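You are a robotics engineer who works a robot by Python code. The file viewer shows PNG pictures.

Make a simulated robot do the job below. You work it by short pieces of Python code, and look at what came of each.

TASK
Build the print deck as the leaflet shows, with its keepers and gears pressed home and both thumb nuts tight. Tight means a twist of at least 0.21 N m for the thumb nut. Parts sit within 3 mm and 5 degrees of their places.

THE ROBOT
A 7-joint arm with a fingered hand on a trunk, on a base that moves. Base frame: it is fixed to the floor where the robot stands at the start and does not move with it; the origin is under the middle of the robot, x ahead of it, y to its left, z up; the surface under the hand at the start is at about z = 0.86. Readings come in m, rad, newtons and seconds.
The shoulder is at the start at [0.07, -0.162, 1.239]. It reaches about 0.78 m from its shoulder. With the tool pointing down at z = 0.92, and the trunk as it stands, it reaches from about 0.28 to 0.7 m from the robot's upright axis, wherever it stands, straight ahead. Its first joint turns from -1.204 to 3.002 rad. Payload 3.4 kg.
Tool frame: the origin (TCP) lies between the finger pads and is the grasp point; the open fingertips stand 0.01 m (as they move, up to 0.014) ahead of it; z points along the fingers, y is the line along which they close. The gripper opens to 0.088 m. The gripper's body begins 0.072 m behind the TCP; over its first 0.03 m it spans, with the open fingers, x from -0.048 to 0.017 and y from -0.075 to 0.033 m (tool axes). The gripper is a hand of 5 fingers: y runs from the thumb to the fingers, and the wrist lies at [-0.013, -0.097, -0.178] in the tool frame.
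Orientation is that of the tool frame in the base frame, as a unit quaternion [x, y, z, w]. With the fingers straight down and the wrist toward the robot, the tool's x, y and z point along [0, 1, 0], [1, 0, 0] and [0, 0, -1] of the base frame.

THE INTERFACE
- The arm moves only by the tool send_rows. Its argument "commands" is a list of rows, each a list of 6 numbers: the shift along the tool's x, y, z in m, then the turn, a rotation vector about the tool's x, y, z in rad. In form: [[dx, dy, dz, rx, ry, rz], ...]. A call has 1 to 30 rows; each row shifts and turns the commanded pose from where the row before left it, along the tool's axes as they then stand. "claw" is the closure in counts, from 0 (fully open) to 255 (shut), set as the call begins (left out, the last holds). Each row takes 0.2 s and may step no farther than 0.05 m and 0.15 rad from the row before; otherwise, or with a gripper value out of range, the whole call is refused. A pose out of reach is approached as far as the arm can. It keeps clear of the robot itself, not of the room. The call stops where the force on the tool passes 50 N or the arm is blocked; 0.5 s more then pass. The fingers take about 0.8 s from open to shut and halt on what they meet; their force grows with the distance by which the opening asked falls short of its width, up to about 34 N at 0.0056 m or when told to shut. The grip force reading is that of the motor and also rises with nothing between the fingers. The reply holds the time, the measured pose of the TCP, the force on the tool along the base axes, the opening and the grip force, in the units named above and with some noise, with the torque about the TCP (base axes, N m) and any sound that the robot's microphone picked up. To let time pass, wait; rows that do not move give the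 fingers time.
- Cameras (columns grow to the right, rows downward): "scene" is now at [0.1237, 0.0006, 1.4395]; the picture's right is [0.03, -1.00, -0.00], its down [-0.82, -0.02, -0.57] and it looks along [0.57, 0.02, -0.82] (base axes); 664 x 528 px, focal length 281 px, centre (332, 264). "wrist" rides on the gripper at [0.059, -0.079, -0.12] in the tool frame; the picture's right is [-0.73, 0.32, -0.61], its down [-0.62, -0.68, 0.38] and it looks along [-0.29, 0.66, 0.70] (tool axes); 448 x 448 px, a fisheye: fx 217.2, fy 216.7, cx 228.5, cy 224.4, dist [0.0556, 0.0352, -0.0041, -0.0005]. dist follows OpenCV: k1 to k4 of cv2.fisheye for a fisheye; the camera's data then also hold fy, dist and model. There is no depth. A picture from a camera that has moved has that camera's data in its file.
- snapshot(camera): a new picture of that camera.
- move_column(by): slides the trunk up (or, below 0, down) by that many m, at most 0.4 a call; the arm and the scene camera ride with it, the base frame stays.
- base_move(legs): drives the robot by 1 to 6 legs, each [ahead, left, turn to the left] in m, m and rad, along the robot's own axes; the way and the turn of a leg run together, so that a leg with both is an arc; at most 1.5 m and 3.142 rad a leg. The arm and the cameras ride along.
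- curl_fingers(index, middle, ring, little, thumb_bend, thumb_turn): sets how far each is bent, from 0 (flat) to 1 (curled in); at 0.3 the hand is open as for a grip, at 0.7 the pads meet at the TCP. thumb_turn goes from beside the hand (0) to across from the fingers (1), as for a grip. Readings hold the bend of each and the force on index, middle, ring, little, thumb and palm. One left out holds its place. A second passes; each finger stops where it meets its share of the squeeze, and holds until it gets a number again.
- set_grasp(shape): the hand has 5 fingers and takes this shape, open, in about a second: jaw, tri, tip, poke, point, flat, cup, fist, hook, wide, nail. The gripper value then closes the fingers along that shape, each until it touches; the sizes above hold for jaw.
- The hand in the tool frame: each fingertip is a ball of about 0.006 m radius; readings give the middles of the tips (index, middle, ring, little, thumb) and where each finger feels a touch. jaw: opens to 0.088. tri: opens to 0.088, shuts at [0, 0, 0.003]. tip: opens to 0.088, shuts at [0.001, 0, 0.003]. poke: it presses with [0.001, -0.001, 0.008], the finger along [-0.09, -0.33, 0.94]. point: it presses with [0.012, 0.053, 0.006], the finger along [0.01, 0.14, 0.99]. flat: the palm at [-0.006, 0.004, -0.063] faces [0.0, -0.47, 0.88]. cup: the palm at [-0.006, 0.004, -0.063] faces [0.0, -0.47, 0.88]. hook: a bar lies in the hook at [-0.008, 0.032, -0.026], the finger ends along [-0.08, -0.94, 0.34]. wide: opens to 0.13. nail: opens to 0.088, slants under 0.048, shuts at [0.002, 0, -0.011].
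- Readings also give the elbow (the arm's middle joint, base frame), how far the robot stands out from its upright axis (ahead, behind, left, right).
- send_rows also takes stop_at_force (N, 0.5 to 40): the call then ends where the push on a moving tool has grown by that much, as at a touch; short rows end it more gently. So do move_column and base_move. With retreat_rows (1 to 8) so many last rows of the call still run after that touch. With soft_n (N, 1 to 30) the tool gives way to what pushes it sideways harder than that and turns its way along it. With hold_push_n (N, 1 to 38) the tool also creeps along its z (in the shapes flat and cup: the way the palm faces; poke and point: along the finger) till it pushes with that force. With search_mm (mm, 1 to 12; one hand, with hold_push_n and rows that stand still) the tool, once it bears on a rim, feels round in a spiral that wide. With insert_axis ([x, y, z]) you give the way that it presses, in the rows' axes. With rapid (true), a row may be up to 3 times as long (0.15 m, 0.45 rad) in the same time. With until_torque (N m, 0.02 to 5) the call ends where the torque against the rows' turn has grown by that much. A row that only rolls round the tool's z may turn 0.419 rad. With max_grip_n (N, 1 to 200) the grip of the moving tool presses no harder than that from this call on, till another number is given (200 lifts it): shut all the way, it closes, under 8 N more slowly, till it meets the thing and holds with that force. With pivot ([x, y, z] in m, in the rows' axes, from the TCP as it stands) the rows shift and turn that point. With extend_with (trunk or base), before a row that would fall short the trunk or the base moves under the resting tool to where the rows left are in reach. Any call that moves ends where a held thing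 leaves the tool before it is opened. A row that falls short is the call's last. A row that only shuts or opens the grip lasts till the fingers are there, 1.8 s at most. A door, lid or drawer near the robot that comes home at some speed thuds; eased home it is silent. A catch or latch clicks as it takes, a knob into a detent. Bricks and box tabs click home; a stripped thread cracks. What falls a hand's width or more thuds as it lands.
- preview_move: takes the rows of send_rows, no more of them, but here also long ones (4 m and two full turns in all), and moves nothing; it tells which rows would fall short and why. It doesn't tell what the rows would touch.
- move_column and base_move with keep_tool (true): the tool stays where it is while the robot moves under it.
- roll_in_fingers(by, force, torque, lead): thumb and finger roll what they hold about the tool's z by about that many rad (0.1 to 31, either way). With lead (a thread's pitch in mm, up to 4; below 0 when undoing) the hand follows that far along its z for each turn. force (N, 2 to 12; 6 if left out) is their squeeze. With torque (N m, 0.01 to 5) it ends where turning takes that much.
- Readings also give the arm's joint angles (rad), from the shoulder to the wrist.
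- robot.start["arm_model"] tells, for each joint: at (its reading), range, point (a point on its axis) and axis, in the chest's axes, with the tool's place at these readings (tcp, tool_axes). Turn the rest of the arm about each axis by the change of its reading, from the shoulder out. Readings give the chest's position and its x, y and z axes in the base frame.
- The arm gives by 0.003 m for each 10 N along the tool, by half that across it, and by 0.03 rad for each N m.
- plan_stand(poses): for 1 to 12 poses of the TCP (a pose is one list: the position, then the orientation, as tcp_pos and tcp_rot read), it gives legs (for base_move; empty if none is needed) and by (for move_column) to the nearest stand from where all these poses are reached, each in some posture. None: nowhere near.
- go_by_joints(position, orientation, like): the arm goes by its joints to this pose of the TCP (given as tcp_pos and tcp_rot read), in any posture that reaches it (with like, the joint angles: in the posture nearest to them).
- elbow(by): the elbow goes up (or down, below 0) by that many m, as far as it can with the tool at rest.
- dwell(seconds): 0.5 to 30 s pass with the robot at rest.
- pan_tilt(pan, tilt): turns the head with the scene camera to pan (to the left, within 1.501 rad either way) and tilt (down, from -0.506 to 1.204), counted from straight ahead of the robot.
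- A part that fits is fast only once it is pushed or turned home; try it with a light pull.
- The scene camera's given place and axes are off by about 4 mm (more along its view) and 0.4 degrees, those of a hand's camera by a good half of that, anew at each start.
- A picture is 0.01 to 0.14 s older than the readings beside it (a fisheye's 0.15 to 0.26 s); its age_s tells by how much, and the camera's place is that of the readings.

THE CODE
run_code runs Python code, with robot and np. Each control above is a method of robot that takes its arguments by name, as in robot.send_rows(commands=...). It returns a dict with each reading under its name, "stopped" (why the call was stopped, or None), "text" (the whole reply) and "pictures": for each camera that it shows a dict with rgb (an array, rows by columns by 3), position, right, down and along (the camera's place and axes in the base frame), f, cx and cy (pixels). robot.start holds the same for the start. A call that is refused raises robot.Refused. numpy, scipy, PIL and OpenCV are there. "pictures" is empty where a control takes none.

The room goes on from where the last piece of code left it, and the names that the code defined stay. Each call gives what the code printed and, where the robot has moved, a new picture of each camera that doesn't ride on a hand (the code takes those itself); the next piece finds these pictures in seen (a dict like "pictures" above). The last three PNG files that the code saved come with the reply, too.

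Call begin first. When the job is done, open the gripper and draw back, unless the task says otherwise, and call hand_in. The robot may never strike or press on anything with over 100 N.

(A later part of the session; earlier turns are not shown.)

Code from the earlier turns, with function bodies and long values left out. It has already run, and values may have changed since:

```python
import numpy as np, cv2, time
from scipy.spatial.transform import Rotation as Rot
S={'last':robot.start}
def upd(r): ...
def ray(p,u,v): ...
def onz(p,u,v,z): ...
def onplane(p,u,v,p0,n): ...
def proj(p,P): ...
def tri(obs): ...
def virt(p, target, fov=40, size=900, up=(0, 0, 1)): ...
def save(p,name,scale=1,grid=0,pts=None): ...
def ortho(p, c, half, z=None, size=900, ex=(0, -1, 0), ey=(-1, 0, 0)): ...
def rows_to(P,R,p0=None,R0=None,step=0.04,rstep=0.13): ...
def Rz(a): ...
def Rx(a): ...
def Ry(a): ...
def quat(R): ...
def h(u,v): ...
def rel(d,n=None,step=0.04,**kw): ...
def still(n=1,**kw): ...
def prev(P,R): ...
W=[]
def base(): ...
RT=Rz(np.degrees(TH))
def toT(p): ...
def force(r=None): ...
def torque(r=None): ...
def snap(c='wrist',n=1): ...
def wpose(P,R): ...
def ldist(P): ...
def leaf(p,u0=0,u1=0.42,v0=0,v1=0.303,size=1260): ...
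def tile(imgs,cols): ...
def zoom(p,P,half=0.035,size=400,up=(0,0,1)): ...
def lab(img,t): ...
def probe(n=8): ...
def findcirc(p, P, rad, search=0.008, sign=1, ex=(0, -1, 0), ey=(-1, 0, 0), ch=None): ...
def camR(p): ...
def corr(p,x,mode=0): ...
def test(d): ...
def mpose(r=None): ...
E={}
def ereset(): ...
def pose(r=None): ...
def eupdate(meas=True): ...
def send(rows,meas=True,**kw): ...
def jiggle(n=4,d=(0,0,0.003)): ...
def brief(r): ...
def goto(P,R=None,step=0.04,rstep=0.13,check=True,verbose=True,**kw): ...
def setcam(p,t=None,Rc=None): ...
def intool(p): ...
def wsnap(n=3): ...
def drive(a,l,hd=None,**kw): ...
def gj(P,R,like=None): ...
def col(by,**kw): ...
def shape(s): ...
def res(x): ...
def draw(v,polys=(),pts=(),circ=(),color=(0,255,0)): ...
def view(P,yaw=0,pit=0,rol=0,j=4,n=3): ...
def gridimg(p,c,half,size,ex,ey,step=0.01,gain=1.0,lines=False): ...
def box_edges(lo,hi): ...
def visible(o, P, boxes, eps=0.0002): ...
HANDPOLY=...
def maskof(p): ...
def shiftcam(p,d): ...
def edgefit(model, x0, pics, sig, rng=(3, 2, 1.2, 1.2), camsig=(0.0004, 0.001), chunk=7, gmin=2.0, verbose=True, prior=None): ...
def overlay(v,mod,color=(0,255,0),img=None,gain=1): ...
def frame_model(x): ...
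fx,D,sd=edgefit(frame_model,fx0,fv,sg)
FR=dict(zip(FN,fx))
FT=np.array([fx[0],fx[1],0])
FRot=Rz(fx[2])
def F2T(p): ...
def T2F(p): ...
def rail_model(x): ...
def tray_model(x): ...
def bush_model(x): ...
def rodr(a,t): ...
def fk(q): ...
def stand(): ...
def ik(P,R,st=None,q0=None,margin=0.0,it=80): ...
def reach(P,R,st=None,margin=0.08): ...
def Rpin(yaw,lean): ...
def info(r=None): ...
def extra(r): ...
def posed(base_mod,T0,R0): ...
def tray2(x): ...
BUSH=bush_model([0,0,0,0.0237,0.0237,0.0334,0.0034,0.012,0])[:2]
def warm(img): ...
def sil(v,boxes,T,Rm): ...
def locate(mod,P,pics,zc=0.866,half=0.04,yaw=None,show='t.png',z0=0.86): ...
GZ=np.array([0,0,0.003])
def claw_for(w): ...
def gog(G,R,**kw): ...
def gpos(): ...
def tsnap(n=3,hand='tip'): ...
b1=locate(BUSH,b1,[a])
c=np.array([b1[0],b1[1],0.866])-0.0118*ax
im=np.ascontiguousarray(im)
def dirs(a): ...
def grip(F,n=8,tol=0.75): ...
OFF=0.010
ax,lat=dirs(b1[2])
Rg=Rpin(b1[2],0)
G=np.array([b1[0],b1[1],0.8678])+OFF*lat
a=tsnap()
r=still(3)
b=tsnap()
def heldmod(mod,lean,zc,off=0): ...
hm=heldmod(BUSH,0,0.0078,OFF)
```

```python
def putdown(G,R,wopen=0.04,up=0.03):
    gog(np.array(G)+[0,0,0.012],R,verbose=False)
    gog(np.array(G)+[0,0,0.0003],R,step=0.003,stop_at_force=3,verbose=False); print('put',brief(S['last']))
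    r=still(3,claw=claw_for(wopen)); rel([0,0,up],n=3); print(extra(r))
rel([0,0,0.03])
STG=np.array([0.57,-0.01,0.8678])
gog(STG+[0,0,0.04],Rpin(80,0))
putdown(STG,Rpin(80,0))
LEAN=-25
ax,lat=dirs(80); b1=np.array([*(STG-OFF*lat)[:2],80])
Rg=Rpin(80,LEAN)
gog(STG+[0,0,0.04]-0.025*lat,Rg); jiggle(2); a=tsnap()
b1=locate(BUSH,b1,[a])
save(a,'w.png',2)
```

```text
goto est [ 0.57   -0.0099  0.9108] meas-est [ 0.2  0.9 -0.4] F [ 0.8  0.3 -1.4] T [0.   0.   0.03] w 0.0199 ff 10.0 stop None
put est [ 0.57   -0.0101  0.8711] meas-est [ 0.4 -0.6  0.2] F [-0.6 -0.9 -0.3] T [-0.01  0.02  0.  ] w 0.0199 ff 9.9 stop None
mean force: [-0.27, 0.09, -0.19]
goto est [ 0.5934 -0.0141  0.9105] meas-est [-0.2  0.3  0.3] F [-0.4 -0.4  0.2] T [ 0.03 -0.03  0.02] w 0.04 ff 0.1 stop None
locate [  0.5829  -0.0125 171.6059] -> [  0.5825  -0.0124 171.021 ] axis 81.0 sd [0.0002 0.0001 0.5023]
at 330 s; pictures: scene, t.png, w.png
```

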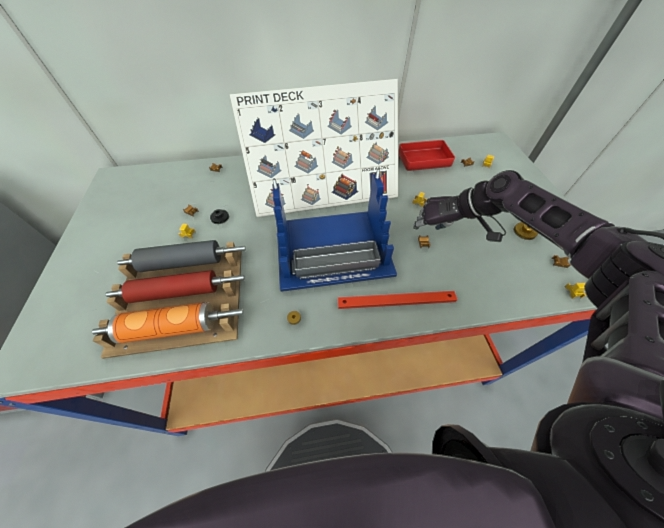

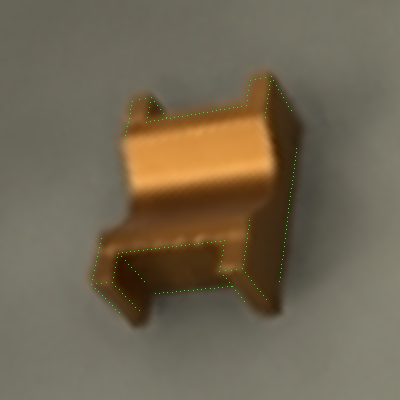

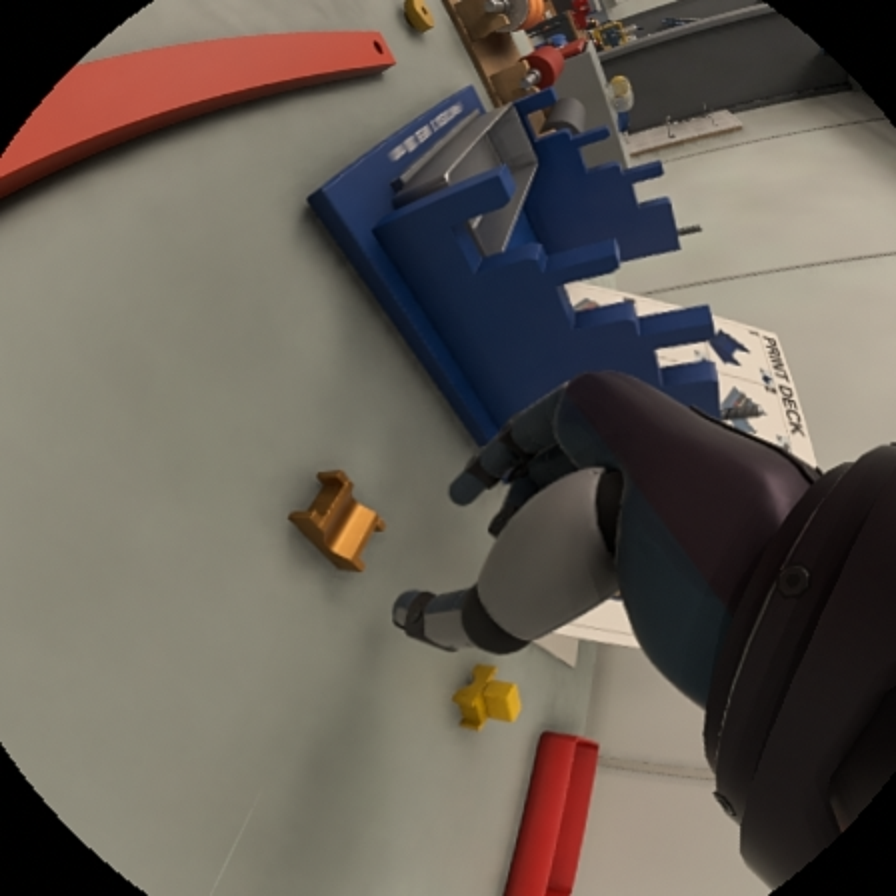

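```python
gog([0.66,0.03,0.94],Rpin(80,-10)); jiggle(2); a2=tsnap()
locate(BUSH,b1,[a2],yaw=b1[2]+90,show=None)
b1=locate(BUSH,b1,[a,a2],yaw=b1[2]+90)
def pick(b,lean,off,zc,w=0.04,F=10,lift=0.03,mod=BUSH):
    ax,lat=dirs(b[2]); Rg=Rpin(b[2],lean); G=np.array([b[0],b[1],0.86+zc])+off*lat+0.0008*ax
    still(1,claw=claw_for(w))
    gog(G+[0,0,0.03],Rg,verbose=False); gog(G+[0,0,0.012],Rg,verbose=False)
    G=G; r=gog(G,Rg,step=0.004,stop_at_force=2)
    if r['stopped']: rel([0,0,0.0005])
    zg=gpos()[2]
    r=grip(F); print(info(r),extra(r))
    r=rel([0,0,lift],n=max(3,int(lift/0.006))); print(extra(r)); r=still(2); print(info(r),extra(r))
    return zg-0.86
zc=pick(b1,LEAN,OFF,0.0078); b=tsnap()
hm=heldmod(BUSH,LEAN,zc,OFF)
save(overlay(zoom(intool(b),[0,0,0.003],0.03,800,up=(0,0,-1)),hm(np.zeros(6)),gain=1.3),'h.png')
```

```text
Traceback (most recent call last):
  File "code46", line 2, in <module>
    gog([0.66,0.03,0.94],Rpin(80,-10)); jiggle(2); a2=tsnap()
    ~~~^^^^^^^^^^^^^^^^^^^^^^^^^^^^^^^
  File "code41", line 4, in gog
    def gog(G,R,**kw): return goto(np.array(G)-R@GZ,R,**kw)
                              ~~~~^^^^^^^^^^^^^^^^^^^^^^^^^
RuntimeError: NOT IN REACH: would fall short: row 3 (row 3: the arm is stretched; short by 0.008 m and 0.017 rad; the last pose is in reach with the trunk moved by -0.05 m; with extend_with the robot looks for a place from which the rows are in reach)
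at 330 s; pictures: scene
```

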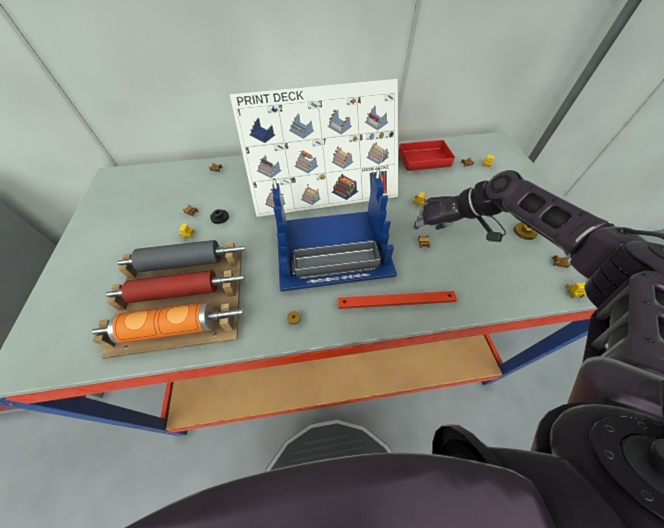

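```python
def topview(P,yaw=0,z=0.925,back=0.02):
    R=Rpin(yaw,0); T=np.array([P[0],P[1],z])+Rz(yaw)@np.array([0.077-back,-0.0596+back*0.5,0])
    goto(T,R,verbose=False); jiggle(2); return tsnap()
a2=topview(b1,20)
locate(BUSH,b1,[a2],yaw=b1[2]+90,show=None)
b1=locate(BUSH,b1,[a,a2],yaw=b1[2]+90)
def pick(b,lean,off,zc,w=0.04,F=10,lift=0.03,mod=BUSH):
    ax,lat=dirs(b[2]); Rg=Rpin(b[2],lean); G=np.array([b[0],b[1],0.86+zc])+off*lat+0.0008*ax
    still(1,claw=claw_for(w))
    gog(G+[0,0,0.035],Rg,verbose=False); gog(G+[0,0,0.012],Rg,verbose=False)
    G=G; r=gog(G,Rg,step=0.004,stop_at_force=2)
    if r['stopped']: rel([0,0,0.0005])
    zg=gpos()[2]
    r=grip(F); print(info(r),extra(r))
    r=rel([0,0,lift],n=max(3,int(lift/0.006))); print(extra(r)); r=still(2); print(info(r),extra(r))
    return zg-0.86
zc=pick(b1,LEAN,OFF,0.0078); b=tsnap()
hm=heldmod(BUSH,LEAN,zc,OFF)
save(overlay(zoom(intool(b),[0,0,0.003],0.03,800,up=(0,0,-1)),hm(np.zeros(6)),gain=1.3),'h.png')
```

```text
locate [  0.5825  -0.0124 171.021 ] -> [  0.5811  -0.0132 171.0327] axis 81.0 sd [0.0001 0.0001 0.4157]
locate [  0.5825  -0.0124 171.021 ] -> [  0.5816  -0.013  170.9602] axis 81.0 sd [0.0003 0.0003 0.3264]
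goto est [ 0.5706 -0.0102  0.8705] meas-est [0.1 1.7 0.2] F [-0.5  0.8 -0.2] T [-0.02 -0.03 -0.02] w 0.04 ff 0.1 stop None
est [ 0.5706 -0.0102  0.8705] meas-est [0.1 1.8 0.3] F [-0.6 -0.6  0.1] T [ 0.03  0.   -0.01] w 0.0185 ff 9.9 stop None
   tips [[-0.0001, 0.0144, 0.0029], [-0.0072, -0.0035, -0.0435], [-0.0004, -0.0178, 0.002]]
   ff [9.2, 0.0, 0.1, 0.0, 9.1, 0.0] touch [[0.0008, 0.0111, 0.0029], None, None, None, [-0.0001, -0.0131, 0.0026]] mean force: [-0.06, -0.14, 0.09]

est [ 0.5705 -0.0102  0.9004] meas-est [ 0.6  0.2 -0.5] F [-0.7 -0.3 -0.3] T [ 0.01  0.04 -0.02] w 0.0186 ff 10.2 stop None
   tips [[-0.0001, 0.0144, 0.0029], [-0.0072, -0.0021, -0.0499], [-0.0004, -0.0178, 0.002]]
   ff [8.8, 0.0, 0.0, 0.0, 8.7, 0.0] touch [[0.0001, 0.0105, 0.0037], None, None, None, [-0.0003, -0.0127, 0.0026]] mean force: [0.21, -0.07, -0.84]
at 341 s; pictures: scene, t.png, h.png
```

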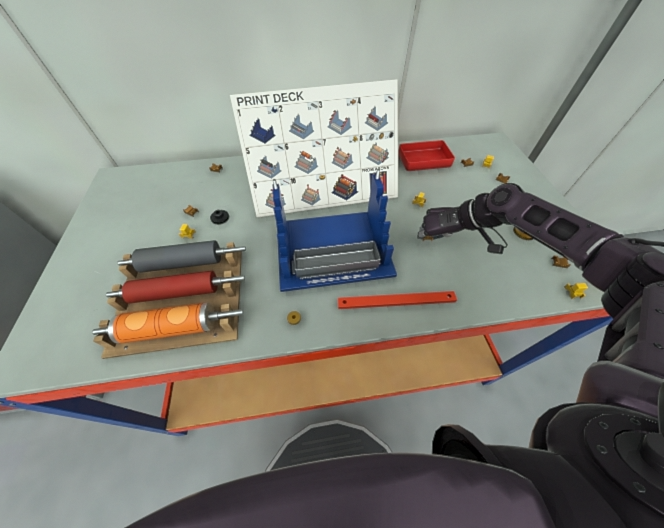

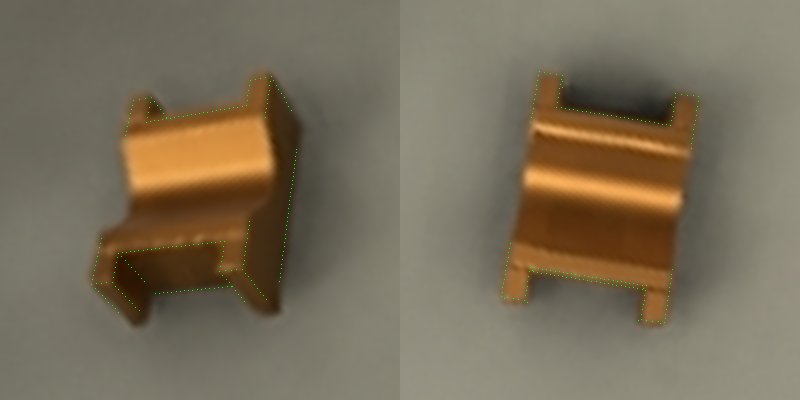

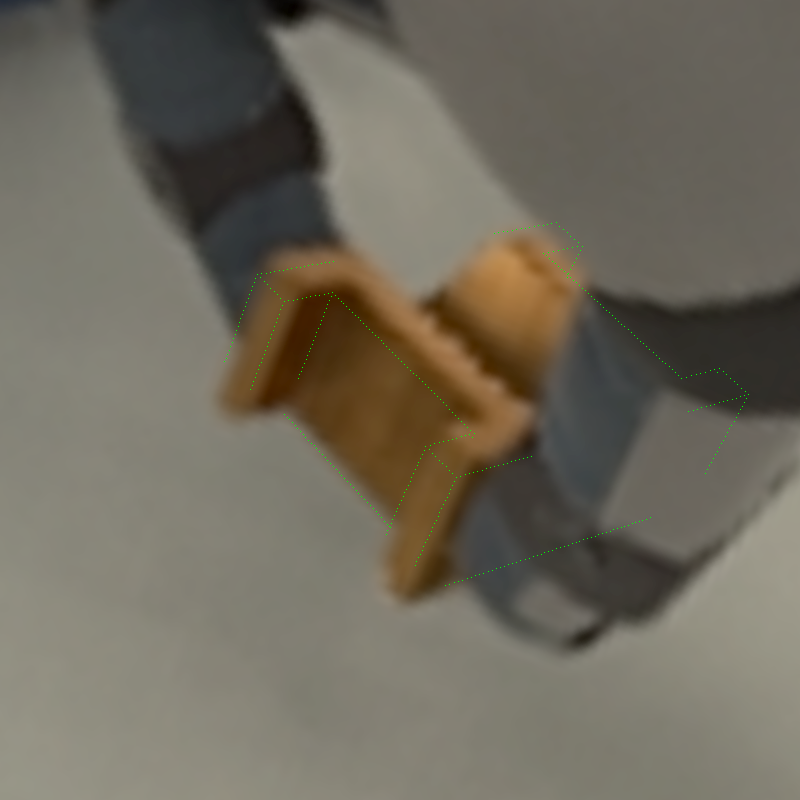

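```python
vz=zoom(intool(b),[0,0,0.003],0.03,800,up=(0,0,-1))
def z2raw(pts,v,p): return np.array([proj(p,v['position']+0.15*ray(v,u,w)) for u,w in pts])
bt=intool(b)
HANDPOLY['pinchB']=z2raw([(380,-300),(400,20),(560,255),(590,290),(570,340),(545,400),(545,440),(490,510),(470,560),(490,640),(580,680),(1000,600),(1300,300),(1200,-300)],vz,bt)
Ed=list(BUSH[0])
for sx in (1,-1):
    Ed.append(((sx*0.0167,0.01185,0),(sx*0.0167,0.01185,0.004))); Ed.append(((sx*0.0167,-0.01185,0),(sx*0.0167,-0.01185,0.004)))
    for sy in (1,-1):
        Ed.append(((sx*0.0167,sy*0.01185,0),(sx*0.0167,sy*0.00845,0))); Ed.append(((sx*0.0167,sy*0.00845,0),(sx*0.01185,sy*0.00845,0))); Ed.append(((sx*0.0167,sy*0.01185,0),(sx*0.01185,sy*0.01185,0)))
BUSH2=(Ed,BUSH[1])
def hmodel(mod,lean,zc,off):
    Rt=Rpin(90,lean).T
    def m(x):
        Rr=Rot.from_rotvec(x[3:6]).as_matrix()
        return mod[0],mod[1],GZ+Rt@(x[:3]+Rr@np.array([off,0,-zc])),Rt@Rr
    return m
def touchy(n=3):
    ys=[]
    for i in range(n):
        r=still(1); t=r.get('touch')
        if t and t[0] and t[4]: ys.append((t[0][1]+t[4][1])/2)
    return np.mean(ys)
def inhand(mod,lean,zc,off,pic=None,show='h.png',poly='pinchB',x0=None,sig=None):
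    y=touchy()
    pic=pic or tsnap(4); c=intool(pic); c['hand']=HANDPOLY[poly]
    hm=hmodel(mod,lean,zc,off); pr=np.array([0,y,0,0,0,0.])
    x,_,sd=edgefit(hm,pr if x0 is None else x0,[c],sig or [0.001,0.0003,0.0005,0.02,0.15,0.02],rng=(2.5,1.5,1.2,1.2),camsig=None,chunk=5,prior=pr,verbose=False)
    print('inhand d(mm)',(x[:3]*1000).round(2),'rot(deg)',np.degrees(x[3:]).round(1),'touch y',round(y*1000,2),'sd',(sd*1000).round(1))
    if show: save(overlay(zoom(c,[0,0,0.003],0.03,800,up=(0,0,-1)),hm(x),gain=1.3),show)
    return hm(x)[2],hm(x)[3],x
Tb,Rb,xh=inhand(BUSH2,LEAN,zc,OFF)
```

```text
inhand d(mm) [ 0.38 -0.66  0.92] rot(deg) [-0.3  6.7 -0.4] touch y -0.93 sd [ 0.3  0.2  0.3 12.7 22.6 13.2]
at 342 s; pictures: scene, h.png
```

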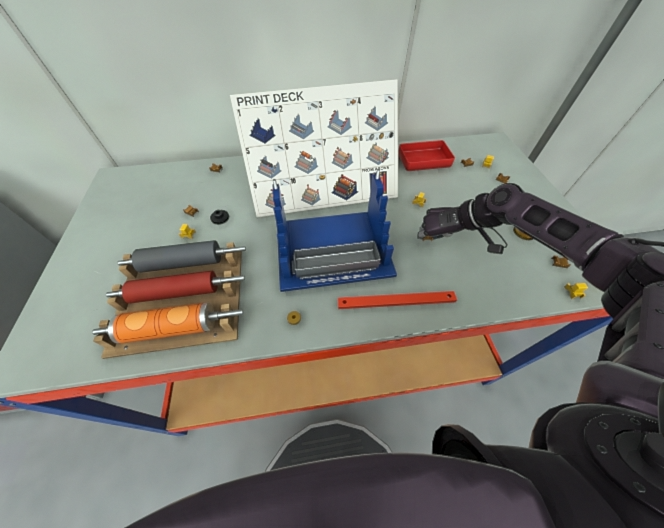

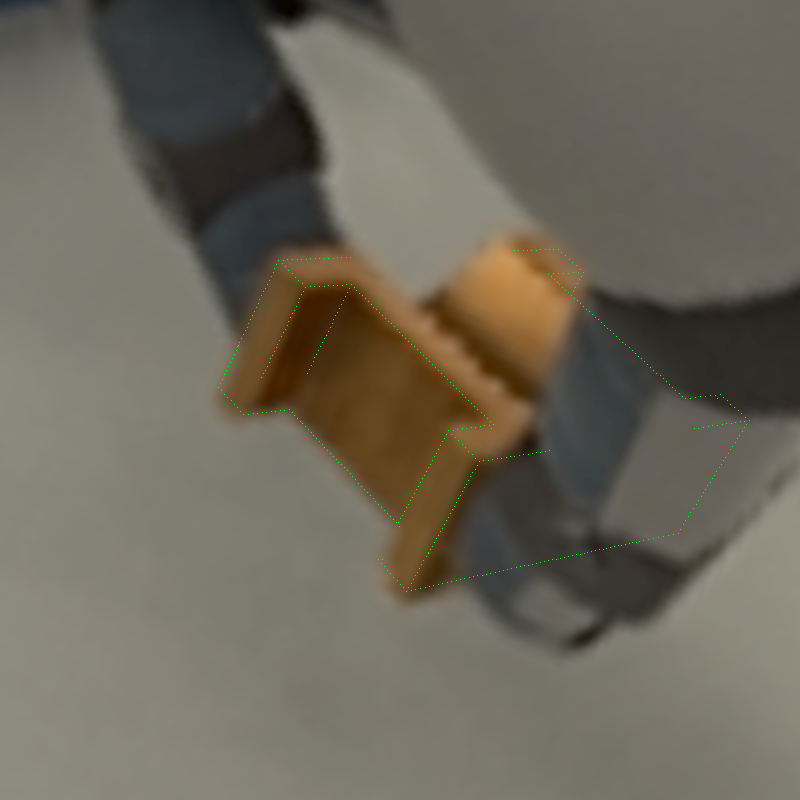

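```python
YW=FR['hi']+FR['t']/2
def slot(side,k): # side +1 left, -1 right; returns centre of slot floor
    return F2T([[FR['s1'],FR['s2'],FR['s3']][k-1],side*YW,[FR['z1'],FR['z2'],FR['z3']][k-1]])
def partpose(Tb,Rb,P,Rw=None):
    Rw=FRot if Rw is None else Rw
    R=Rw@Rb.T; return np.array(P)-R@Tb,R
def heldworld(mod,Tb,Rb,pic):
    p,R=pic['tcp']; return mod[0],mod[1],p+R@Tb,R@Rb
FM=frame_model(fx)
def localframe(P,rad=0.06):
    c=T2F(P); Ed=[e for e in FM[0] if np.linalg.norm(np.mean(e,0)-c)<rad and min(e[0][2],e[1][2])>0.88]
    return lambda x:(Ed,FM[1],FT+x[:3],FRot)
xh2=xh.copy(); xh2[4]=np.radians(5); xh2[3]=0; xh2[5]=0; xh2[1]=-0.0009; xh2[2]=0.0005
_,_,Tb,Rb=hmodel(BUSH2,LEAN,zc,OFF)(xh2)
Sx=slot(1,3); P,R=partpose(Tb,Rb,Sx+[0,0,0.038]); print(P)
p,_=pose(); goto([p[0]-0.03,p[1],1.08]); goto([0.56,0.3,1.08],R); goto(P+[0,0,0.03],R); goto(P,R); jiggle(4)
a=tsnap(4); a['hand']=[HANDPOLY['pinchB']]
v=zoom(a,Sx+[0,0,0.03],0.045,900)
img=overlay(v,FM,gain=1.6); img=overlay(v,heldworld(BUSH2,Tb,Rb,a),(255,0,0),img); save(img,'t.png')
```

```text
[0.6225 0.3475 1.0261]
goto est [ 0.5406 -0.0101  1.0799] meas-est [ 0.4  0.5 -0.4] F [ 0.4 -0.5 -1.8] T [ 0.01  0.05 -0.02] w 0.0187 ff 9.8 stop None
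goto est [0.5601 0.2998 1.0802] meas-est [ 0.7 -0.9  1.2] F [0.7 0.2 0.6] T [-0.01  0.04 -0.01] w 0.0185 ff 10.2 stop None
goto est [0.6225 0.3473 1.0562] meas-est [-0.2 -1.2  0.2] F [ 0.9 -0.9 -0.5] T [-0.05  0.03  0.03] w 0.0185 ff 9.7 stop None
goto est [0.6227 0.3476 1.026 ] meas-est [ 0.9  0.8 -1.1] F [-0.5 -0.3 -0.9] T [-0.05 -0.01  0.02] w 0.0185 ff 9.9 stop None
at 350 s; pictures: scene, t.png
```

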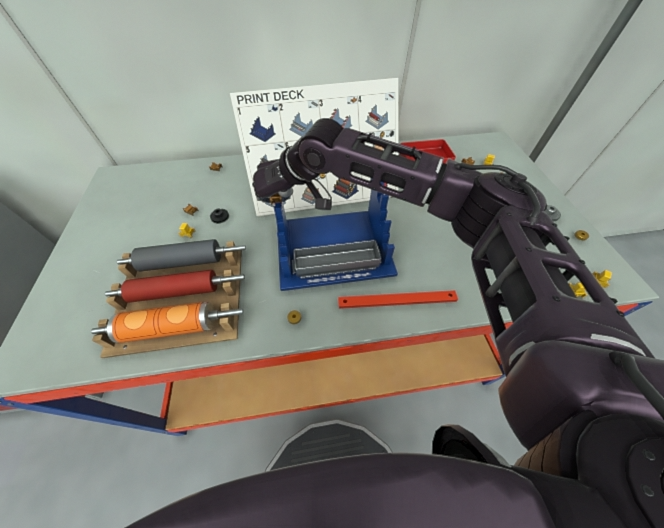

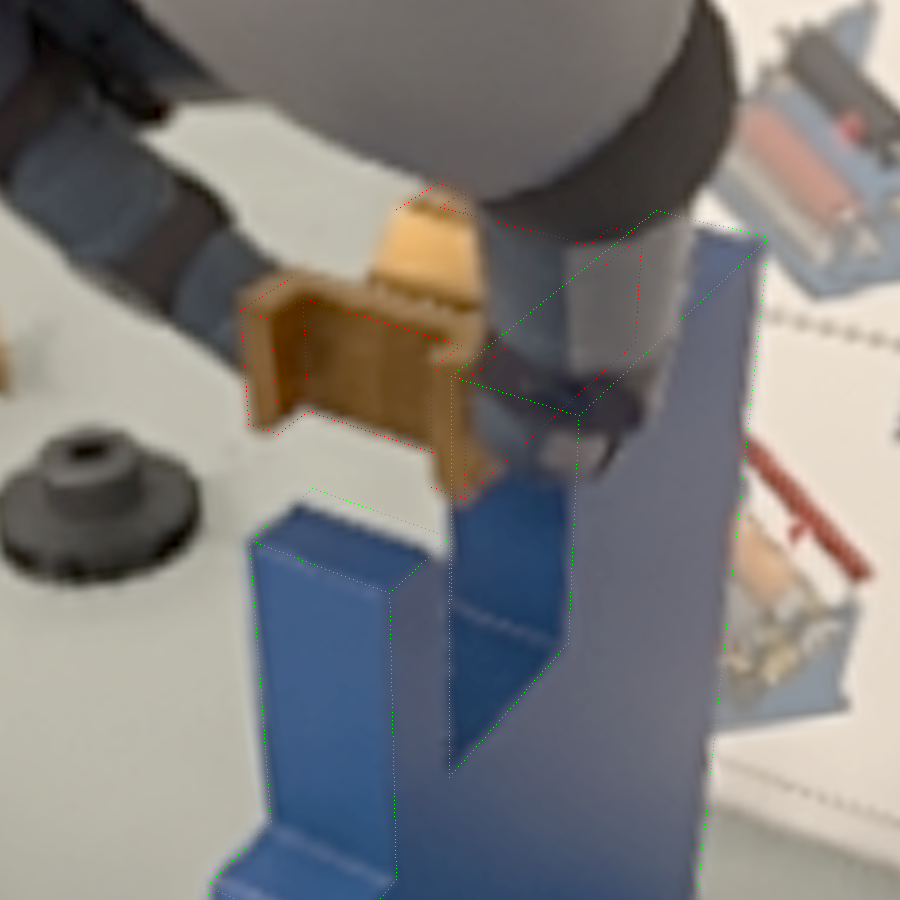

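```python
def lower(dz,F=3,step=0.002):
    p0=pose()[0]; n=int(np.ceil(dz/step)); r=rel([0,0,-dz],n=n,stop_at_force=F)
    if r['stopped']:
        E['p'][:2]=p0[:2]; E['var']=0.4e-3**2
    return r
def partat(Tb): 
    p,R=pose(); return p+R@Tb
r=lower(0.0395); print(info(r),extra(r)); print('bush - slot',(partat(Tb)-Sx)*1000)
def look(Sx,mod,Tb,Rb,dz=0.015,poly='pinchB',name='t.png'):
    a=tsnap(4); a['hand']=[HANDPOLY[poly]]
    v=zoom(a,Sx+[0,0,dz],0.045,900)
    img=overlay(v,FM,gain=1.6); img=overlay(v,heldworld(mod,Tb,Rb,a),(255,0,0),img); save(img,name); return a
a=look(Sx,BUSH2,Tb,Rb)
```

```text
est [0.6229 0.3477 0.9906] meas-est [-0.2  0.1  0. ] F [0.3 0.  0.2] T [ 0.01  0.01 -0.02] w 0.0185 ff 10.1 stop stopped in row 20: the force on the tool changed by as much as was asked; the commanded pose now lies on the row's line, as far along as the tool got
   tips [[0.0003, 0.0144, 0.0026], [-0.0066, -0.0026, -0.05], [-0.0015, -0.0171, 0.0025]]
   ff [9.3, 0.0, 0.0, 0.0, 9.0, 0.0] touch [[0.0002, 0.0109, 0.0028], None, None, None, [-0.0016, -0.0123, 0.0016]] stopped in row 20: the force on the tool changed by as much as was asked; the commanded pose now lies on the row's line, as far along as the tool got
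bush - slot [0.326  0.3011 2.4664]
at 355 s; pictures: scene, t.png
```

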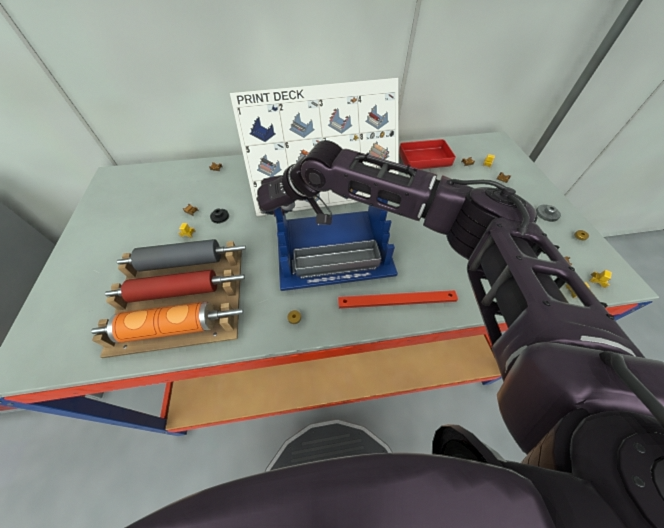

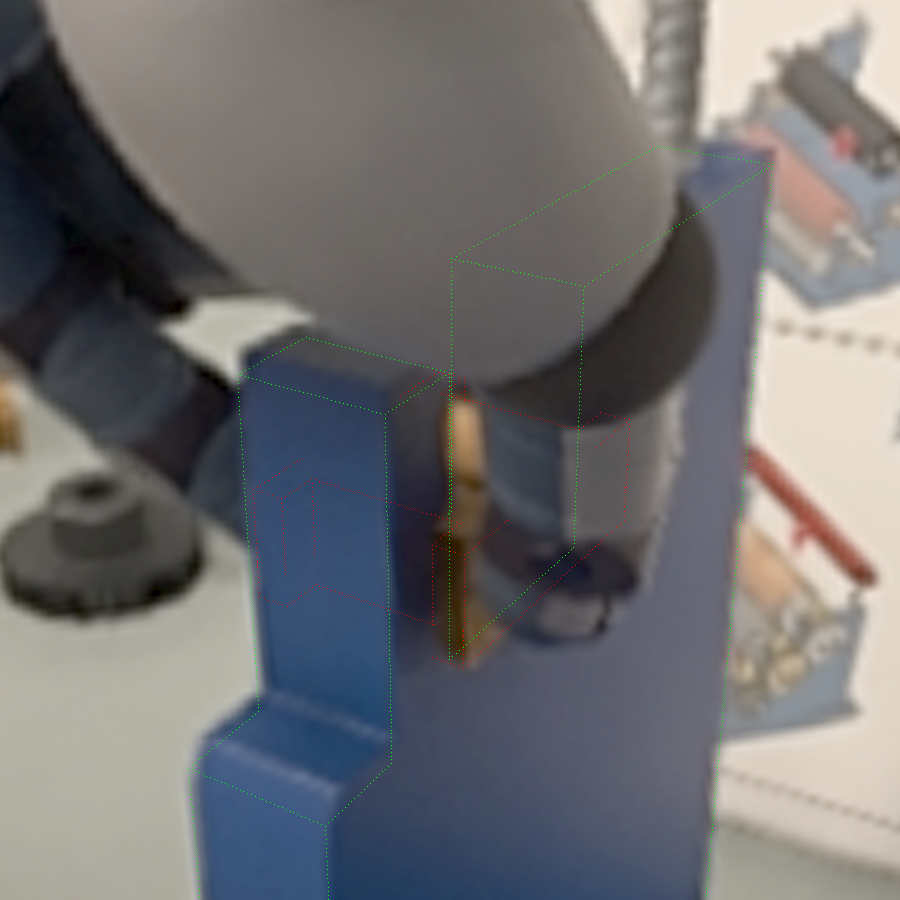

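```python
def mforce(n=3):
    r=still(n)
    m=r.get('mean force')
    return RT.T@np.array(m) if m is not None else force(r)
for i in range(5):
    rel([0,0,-0.0006],meas=False); f=mforce(); r=S['last']
    print(((partat(Tb)-Sx)*1000).round(1),f.round(1),r['finger forces'],r['touch'],r['fingertips'][4])
    if f[2]>2.5: break
```

```text
[0.3 0.3 1.9] [-0.1  0.1  1.2] [9.3, 0.1, 0.0, 0.1, 9.2, 0.0] [[0.0004, 0.0117, 0.0028], None, None, None, [-0.0002, -0.0127, 0.0025]] [-0.0015, -0.0171, 0.0025]
[0.3 0.3 1.3] [0.  0.3 1.2] [9.3, 0.0, 0.0, 0.0, 9.0, 0.1] [[-0.0003, 0.0116, 0.0027], None, None, None, [-0.0006, -0.0132, 0.0029]] [-0.0015, -0.0171, 0.0025]
[0.3 0.3 0.7] [-0.2 -0.1  3.2] [9.0, 0.0, 0.1, 0.1, 8.9, 0.0] [[0.0001, 0.0111, 0.0035], None, None, None, [0.0005, -0.013, 0.0033]] [0.0002, -0.0171, 0.0025]
at 358 s; pictures: scene
```

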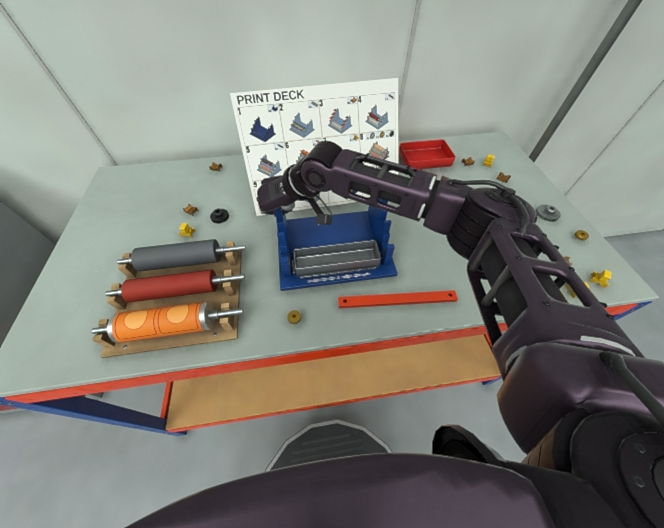

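```python
rel([0,0,0.0008],meas=False); r=still(3,claw=claw_for(0.04)); print(info(r),extra(r))
r=lower(-0.0) if False else rel([0,0,0.05],n=6); jiggle(2); a=tsnap(4)
def seated(mod,Sx,pics,z=0,show='t.png',sig=None,extra_boxes=()):
    # fit a part near its seat, frame as occluder
    off=T2F(Sx)+[0,0,z]
    occ=[(np.array(l)-off,np.array(h_)-off) for l,h_ in FM[1]]+list(extra_boxes)
    def m(x): return mod[0],list(mod[1])+occ,Sx+[0,0,z]+FRot@x[:3],FRot@Rot.from_rotvec(x[3:6]).as_matrix()
    pc=[]
    for p in pics:
        xf,_,_=edgefit(localframe(Sx,0.07),np.zeros(3),[p],[0.0007]*3,rng=(1.5,1.2),camsig=None,verbose=False); pc.append(shiftcam(p,np.r_[-xf,0,0,0])); print(' frame shift',(xf*1000).round(1))
    x,_,sd=edgefit(m,np.zeros(6),pc,sig or [0.0005,0.0005,0.003,0.02,0.1,0.02],rng=(2.5,1.5,1.2),camsig=None,chunk=5,verbose=False)
    print('seated d(mm)',(x[:3]*1000).round(1),'rot',np.degrees(x[3:]).round(1))
    if show: save(tile([overlay(zoom(p,Sx+[0,0,z+0.012],0.035,700),m(x),gain=1.6) for p in pc],2),show)
    return x
p,R=pose(); goto(p+[0.0,-0.06,0.0],Rpin(90,-10)); jiggle(2); b=tsnap(4)
x=seated(BUSH2,Sx,[a,b])
```

```text
est [0.6229 0.3477 0.9896] meas-est [-0.1  0.3  0.7] F [ 0.2 -0.7  0.8] T [-0.    0.01 -0.02] w 0.0385 ff 0.1 stop None
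   tips [[-0.0002, 0.0258, 0.0043], [-0.0077, -0.0034, -0.0396], [-0.0002, -0.0275, 0.003]]
   ff [0.1, 1.3, 0.0, 0.0, 0.0, 0.0] touch [None, [-0.0038, 0.0054, -0.0207], None, None, None] mean force: [0.0, 0.05, 0.89]
goto est [0.6227 0.2875 1.0394] meas-est [-0.4  0.5 -0.6] F [-0.3 -0.2 -0.1] T [-0.01  0.02 -0.01] w 0.0383 ff 0.0 stop None
 frame shift [ 0.1  0.4 -0.1]
 frame shift [-0.3 -0.4 -0.3]
seated d(mm) [ 0.1  0.  -0.7] rot [-0.8  3.2  0.2]
at 365 s; pictures: scene, t.png
```

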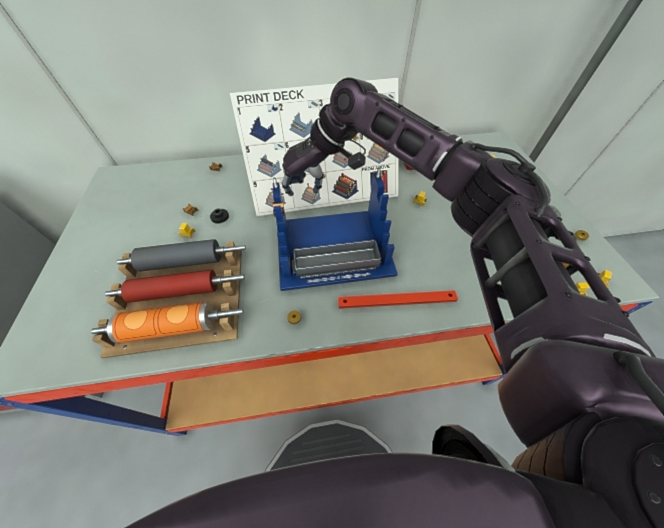

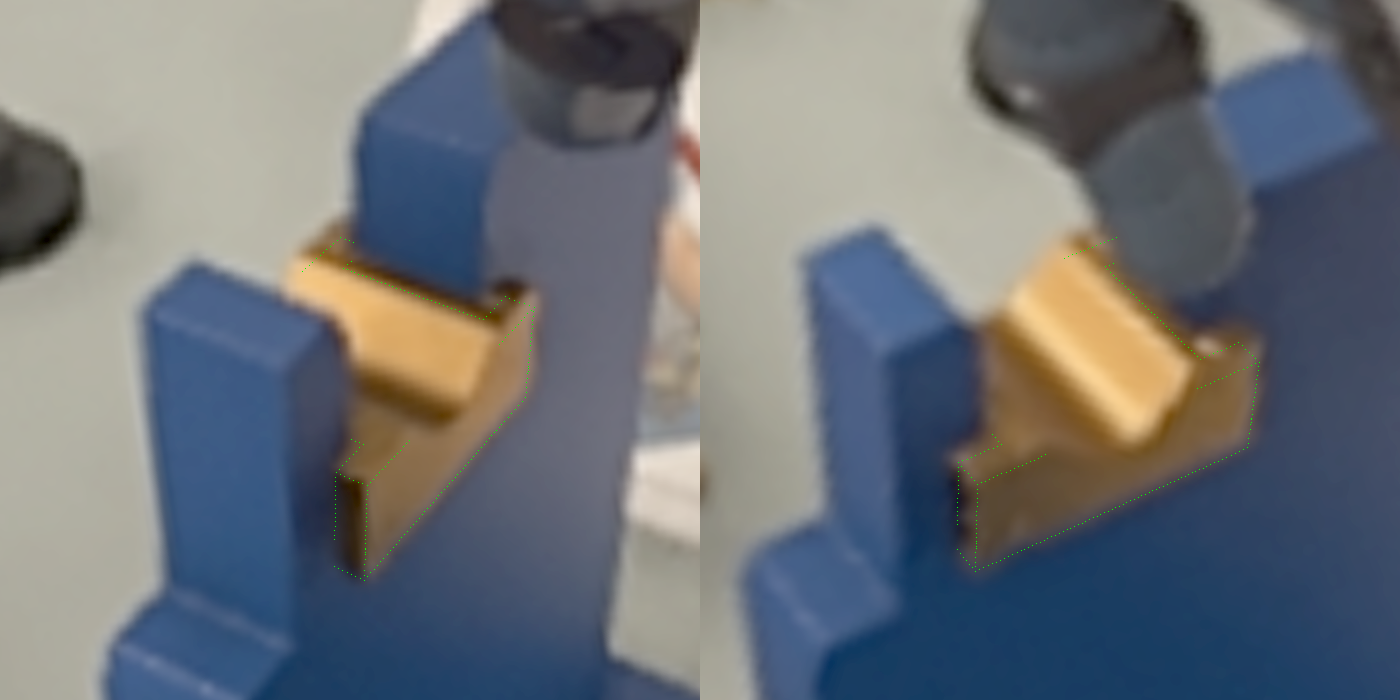

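```python
def mkbush(h=0.013):
    m=bush_model([0,0,0,0.0238,0.0238,0.0336,0.0034,h,0])[:2]; Ed=list(m[0])
    for sx in (1,-1):
        for sy in (1,-1):
            Ed+=[((sx*0.0168,sy*0.0119,0),(sx*0.0168,sy*0.0119,0.004)),((sx*0.0168,sy*0.0119,0),(sx*0.0168,sy*0.0085,0)),((sx*0.0168,sy*0.0085,0),(sx*0.0119,sy*0.0085,0)),((sx*0.0168,sy*0.0119,0),(sx*0.0119,sy*0.0119,0))]
    return m,(Ed,m[1])
BUSH,BUSH2=mkbush(0.0128)
b2=locate(BUSH,[0.885,-0.273],[W[63],W[62],W[41]],show='t.png')
b3=locate(BUSH,[0.79,-0.349],[W[61],W[62],W[41]],show='t2.png')
b4=locate(BUSH,[0.464,-0.3275],[W[32],W[33],W[39]],yaw=67,show=None)
def stands(poses,ls,hds=(0,),zs=(1.24,),a=0.04,margin=0.15):
    for z in zs:
      for hd in hds:
        out=[]
        for l in ls:
            e=max(reach(P,R,[a,l,hd,z],margin)[1] for P,R in poses); out.append('%.2f:%d'%(l,e*1000))
        print('z',z,'hd',hd,' '.join(out))
for b in (b4,b3,b2):
    print(b); stands([([b[0],b[1],0.87],Rpin(b[2] if b[2]>-50 else b[2]+180,-25))],np.arange(-0.7,0.21,0.15),(0,40),(1.15,))
```

```text
locate [ 0.8859 -0.2753 96.3048] -> [ 0.8838 -0.275  96.6735] axis 6.7 sd [0.0006 0.0004 1.2077]
locate [ 0.7928 -0.3513 44.3007] -> [ 0.7922 -0.3502 43.3395] axis -46.7 sd [0.0004 0.0004 0.8895]
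locate [ 0.464  -0.3275 67.    ] -> [ 0.464  -0.3273 66.7548] axis -23.2 sd [0.0002 0.0002 0.2514]
[  0.464   -0.3273 -23.2452]
z 1.15 hd 0 -0.70:195 -0.55:108 -0.40:36 -0.25:26 -0.10:45 0.05:14 0.20:0
z 1.15 hd 40 -0.70:72 -0.55:54 -0.40:86 -0.25:19 -0.10:27 0.05:0 0.20:0
[  0.7922  -0.3502 -46.6605]
z 1.15 hd 0 -0.70:291 -0.55:192 -0.40:125 -0.25:88 -0.10:72 0.05:85 0.20:126
z 1.15 hd 40 -0.70:162 -0.55:96 -0.40:52 -0.25:19 -0.10:12 0.05:39 0.20:104
[ 0.8838 -0.275   6.6735]
z 1.15 hd 0 -0.70:343 -0.55:226 -0.40:150 -0.25:109 -0.10:92 0.05:98 0.20:172
z 1.15 hd 40 -0.70:190 -0.55:119 -0.40:59 -0.25:25 -0.10:20 0.05:46 0.20:116
at 365 s; pictures: t.png, t2.png
```

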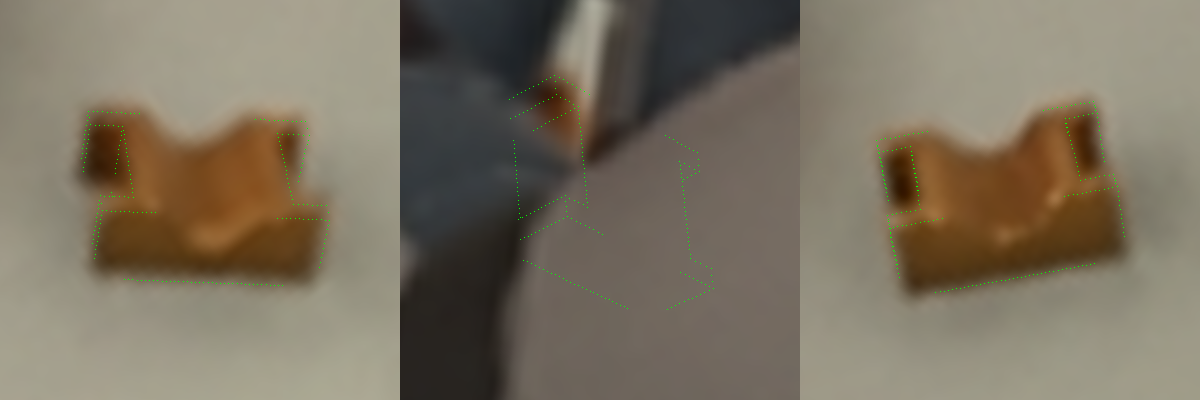

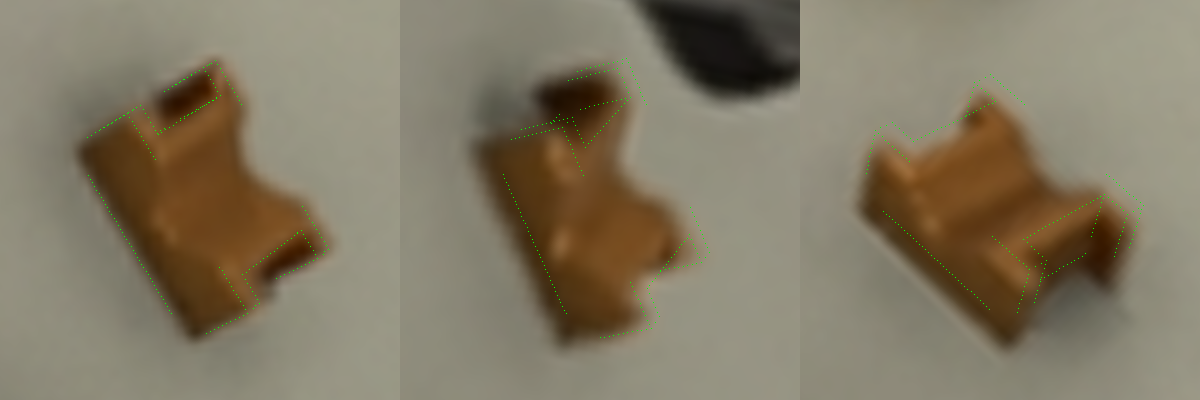

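```python
stands([([b2[0],b2[1],0.87],Rpin(b2[2],-25))],np.arange(-0.4,0.06,0.1),(45,65),(1.08,),a=0.05)
stands([([b4[0],b4[1],0.87],Rpin(b4[2],-25))],np.arange(0.0,0.31,0.1),(0,),(1.24,),a=0.035,margin=0.1)
goto([0.56,0.2,1.1],Rpin(45,-10)); goto([0.50,0.0,1.08],Rpin(0,0))
drive(0.035,0.17)
upd(robot.pan_tilt(pan=-0.3,tilt=0.9))
still(1,claw=claw_for(0.04))
goto([0.52,-0.35,1.0],Rpin(0,0))
a2=topview(b4,-5)
Rg=Rpin(b4[2],LEAN); ax,lat=dirs(b4[2])
gog(np.array([b4[0],b4[1],0.915])-0.02*lat,Rg); jiggle(2); a=tsnap()
b4=locate(BUSH,b4,[a2,a],yaw=b4[2]+90); print(S['last']['joint angles'])
```

```text
z 1.08 hd 45 -0.40:35 -0.30:10 -0.20:0 -0.10:0 -0.00:15
z 1.08 hd 65 -0.40:10 -0.30:0 -0.20:0 -0.10:0 -0.00:20
z 1.24 hd 0 0.00:0 0.10:0 0.20:0 0.30:0
goto est [0.56   0.2    1.0999] meas-est [ 0.1 -0.  -0.6] F [0.4 0.6 0.3] T [0. 0. 0.] w 0.0383 ff 0.1 stop None
goto est [0.4999 0.0003 1.0801] meas-est [-0.6  1.1  0.3] F [-0.3 -0.2  0.4] T [-0.02 -0.   -0.01] w 0.0383 ff 0.0 stop None
drive None a,l,hd 0.033 0.1705 -5.56 est [ 0.5083 -0.1461  1.0788] meas-est [0. 0. 0.] F [-0.5 -0.9  1.1] T [0.01 0.   0.02] w 0.0383 ff 0.2 stop None
goto est [ 0.5203 -0.3494  1.0001] meas-est [0.6 1.2 0.2] F [ 0.3  0.4 -0.4] T [-0.03  0.02 -0.03] w 0.0383 ff 0.0 stop None
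goto est [ 0.4568 -0.3443  0.9177] meas-est [ 1.1  0.8 -0. ] F [ 0.1  0.2 -0.1] T [-0.01  0.03  0.  ] w 0.0383 ff 0.3 stop None
locate [ 0.464  -0.3273 66.7548] -> [ 0.4632 -0.3272 66.936 ] axis -23.1 sd [0.0002 0.0003 0.3492]
[0.922, 1.435, -1.393, 1.731, 0.536, -1.033, 1.016]
at 379 s; pictures: scene, t.png
```

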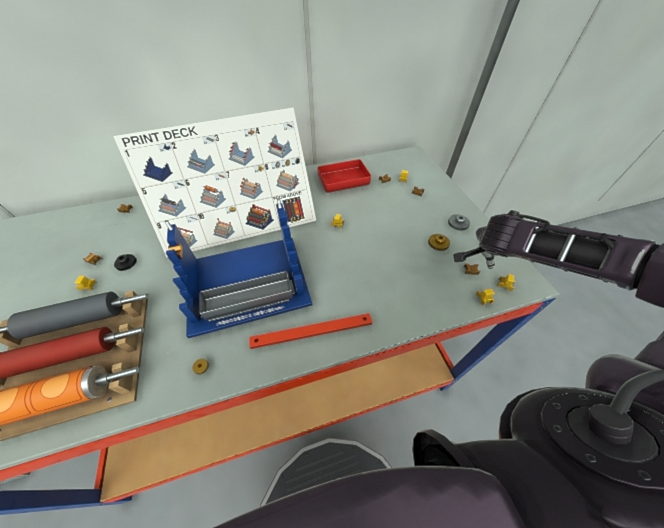

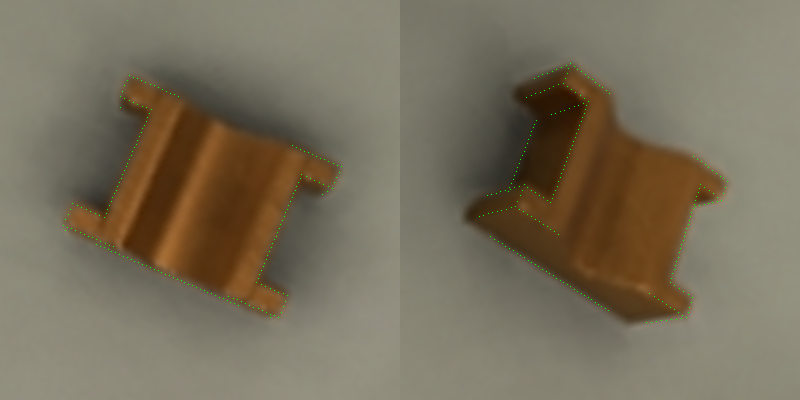

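```python
zc=pick(b4,LEAN,OFF,0.0078,F=12)
rel([0,0,0.08])
Tb,Rb,xh=inhand(BUSH2,LEAN,zc,OFF)
```

```text
goto est [ 0.4683 -0.3172  0.8705] meas-est [-0.3 -0.9 -0. ] F [-0.2  0.8  0.7] T [-0.05 -0.01 -0.03] w 0.0383 ff 0.0 stop None
est [ 0.4684 -0.3173  0.8705] meas-est [ 0.2 -0.8  0.2] F [ 0.2 -0.6  0.1] T [-0.01 -0.    0.03] w 0.0148 ff 11.4 stop None
   tips [[0.0004, 0.0132, 0.0034], [-0.0073, -0.0036, -0.0483], [0.0, -0.0172, 0.0032]]
   ff [12.8, 0.0, 0.0, 0.0, 13.0, 0.1] touch [[-0.0004, 0.0109, 0.0039], None, None, None, [-0.0001, -0.0148, 0.0022]] mean force: [0.14, -0.06, 0.93]

est [ 0.4684 -0.3172  0.9005] meas-est [ 0.5  0.4 -0.3] F [ 0.8 -0.3 -1.4] T [ 0.01 -0.01 -0.02] w 0.0147 ff 12.2 stop None
   tips [[-0.0003, 0.0131, 0.0038], [-0.0066, -0.0019, -0.0488], [0.001, -0.0172, 0.0032]]
   ff [12.3, 0.0, 0.0, 0.0, 12.3, 0.1] touch [[-0.0004, 0.0095, 0.0045], None, None, None, [0.0011, -0.0142, 0.0035]] mean force: [0.17, 0.26, -0.6]
inhand d(mm) [ 0.74 -1.06  0.4 ] rot(deg) [-0.6  2.8  0.5] touch y -1.12 sd [ 0.3  0.2  0.3 13.3 27.8 14.4]
at 388 s; pictures: scene, h.png
```

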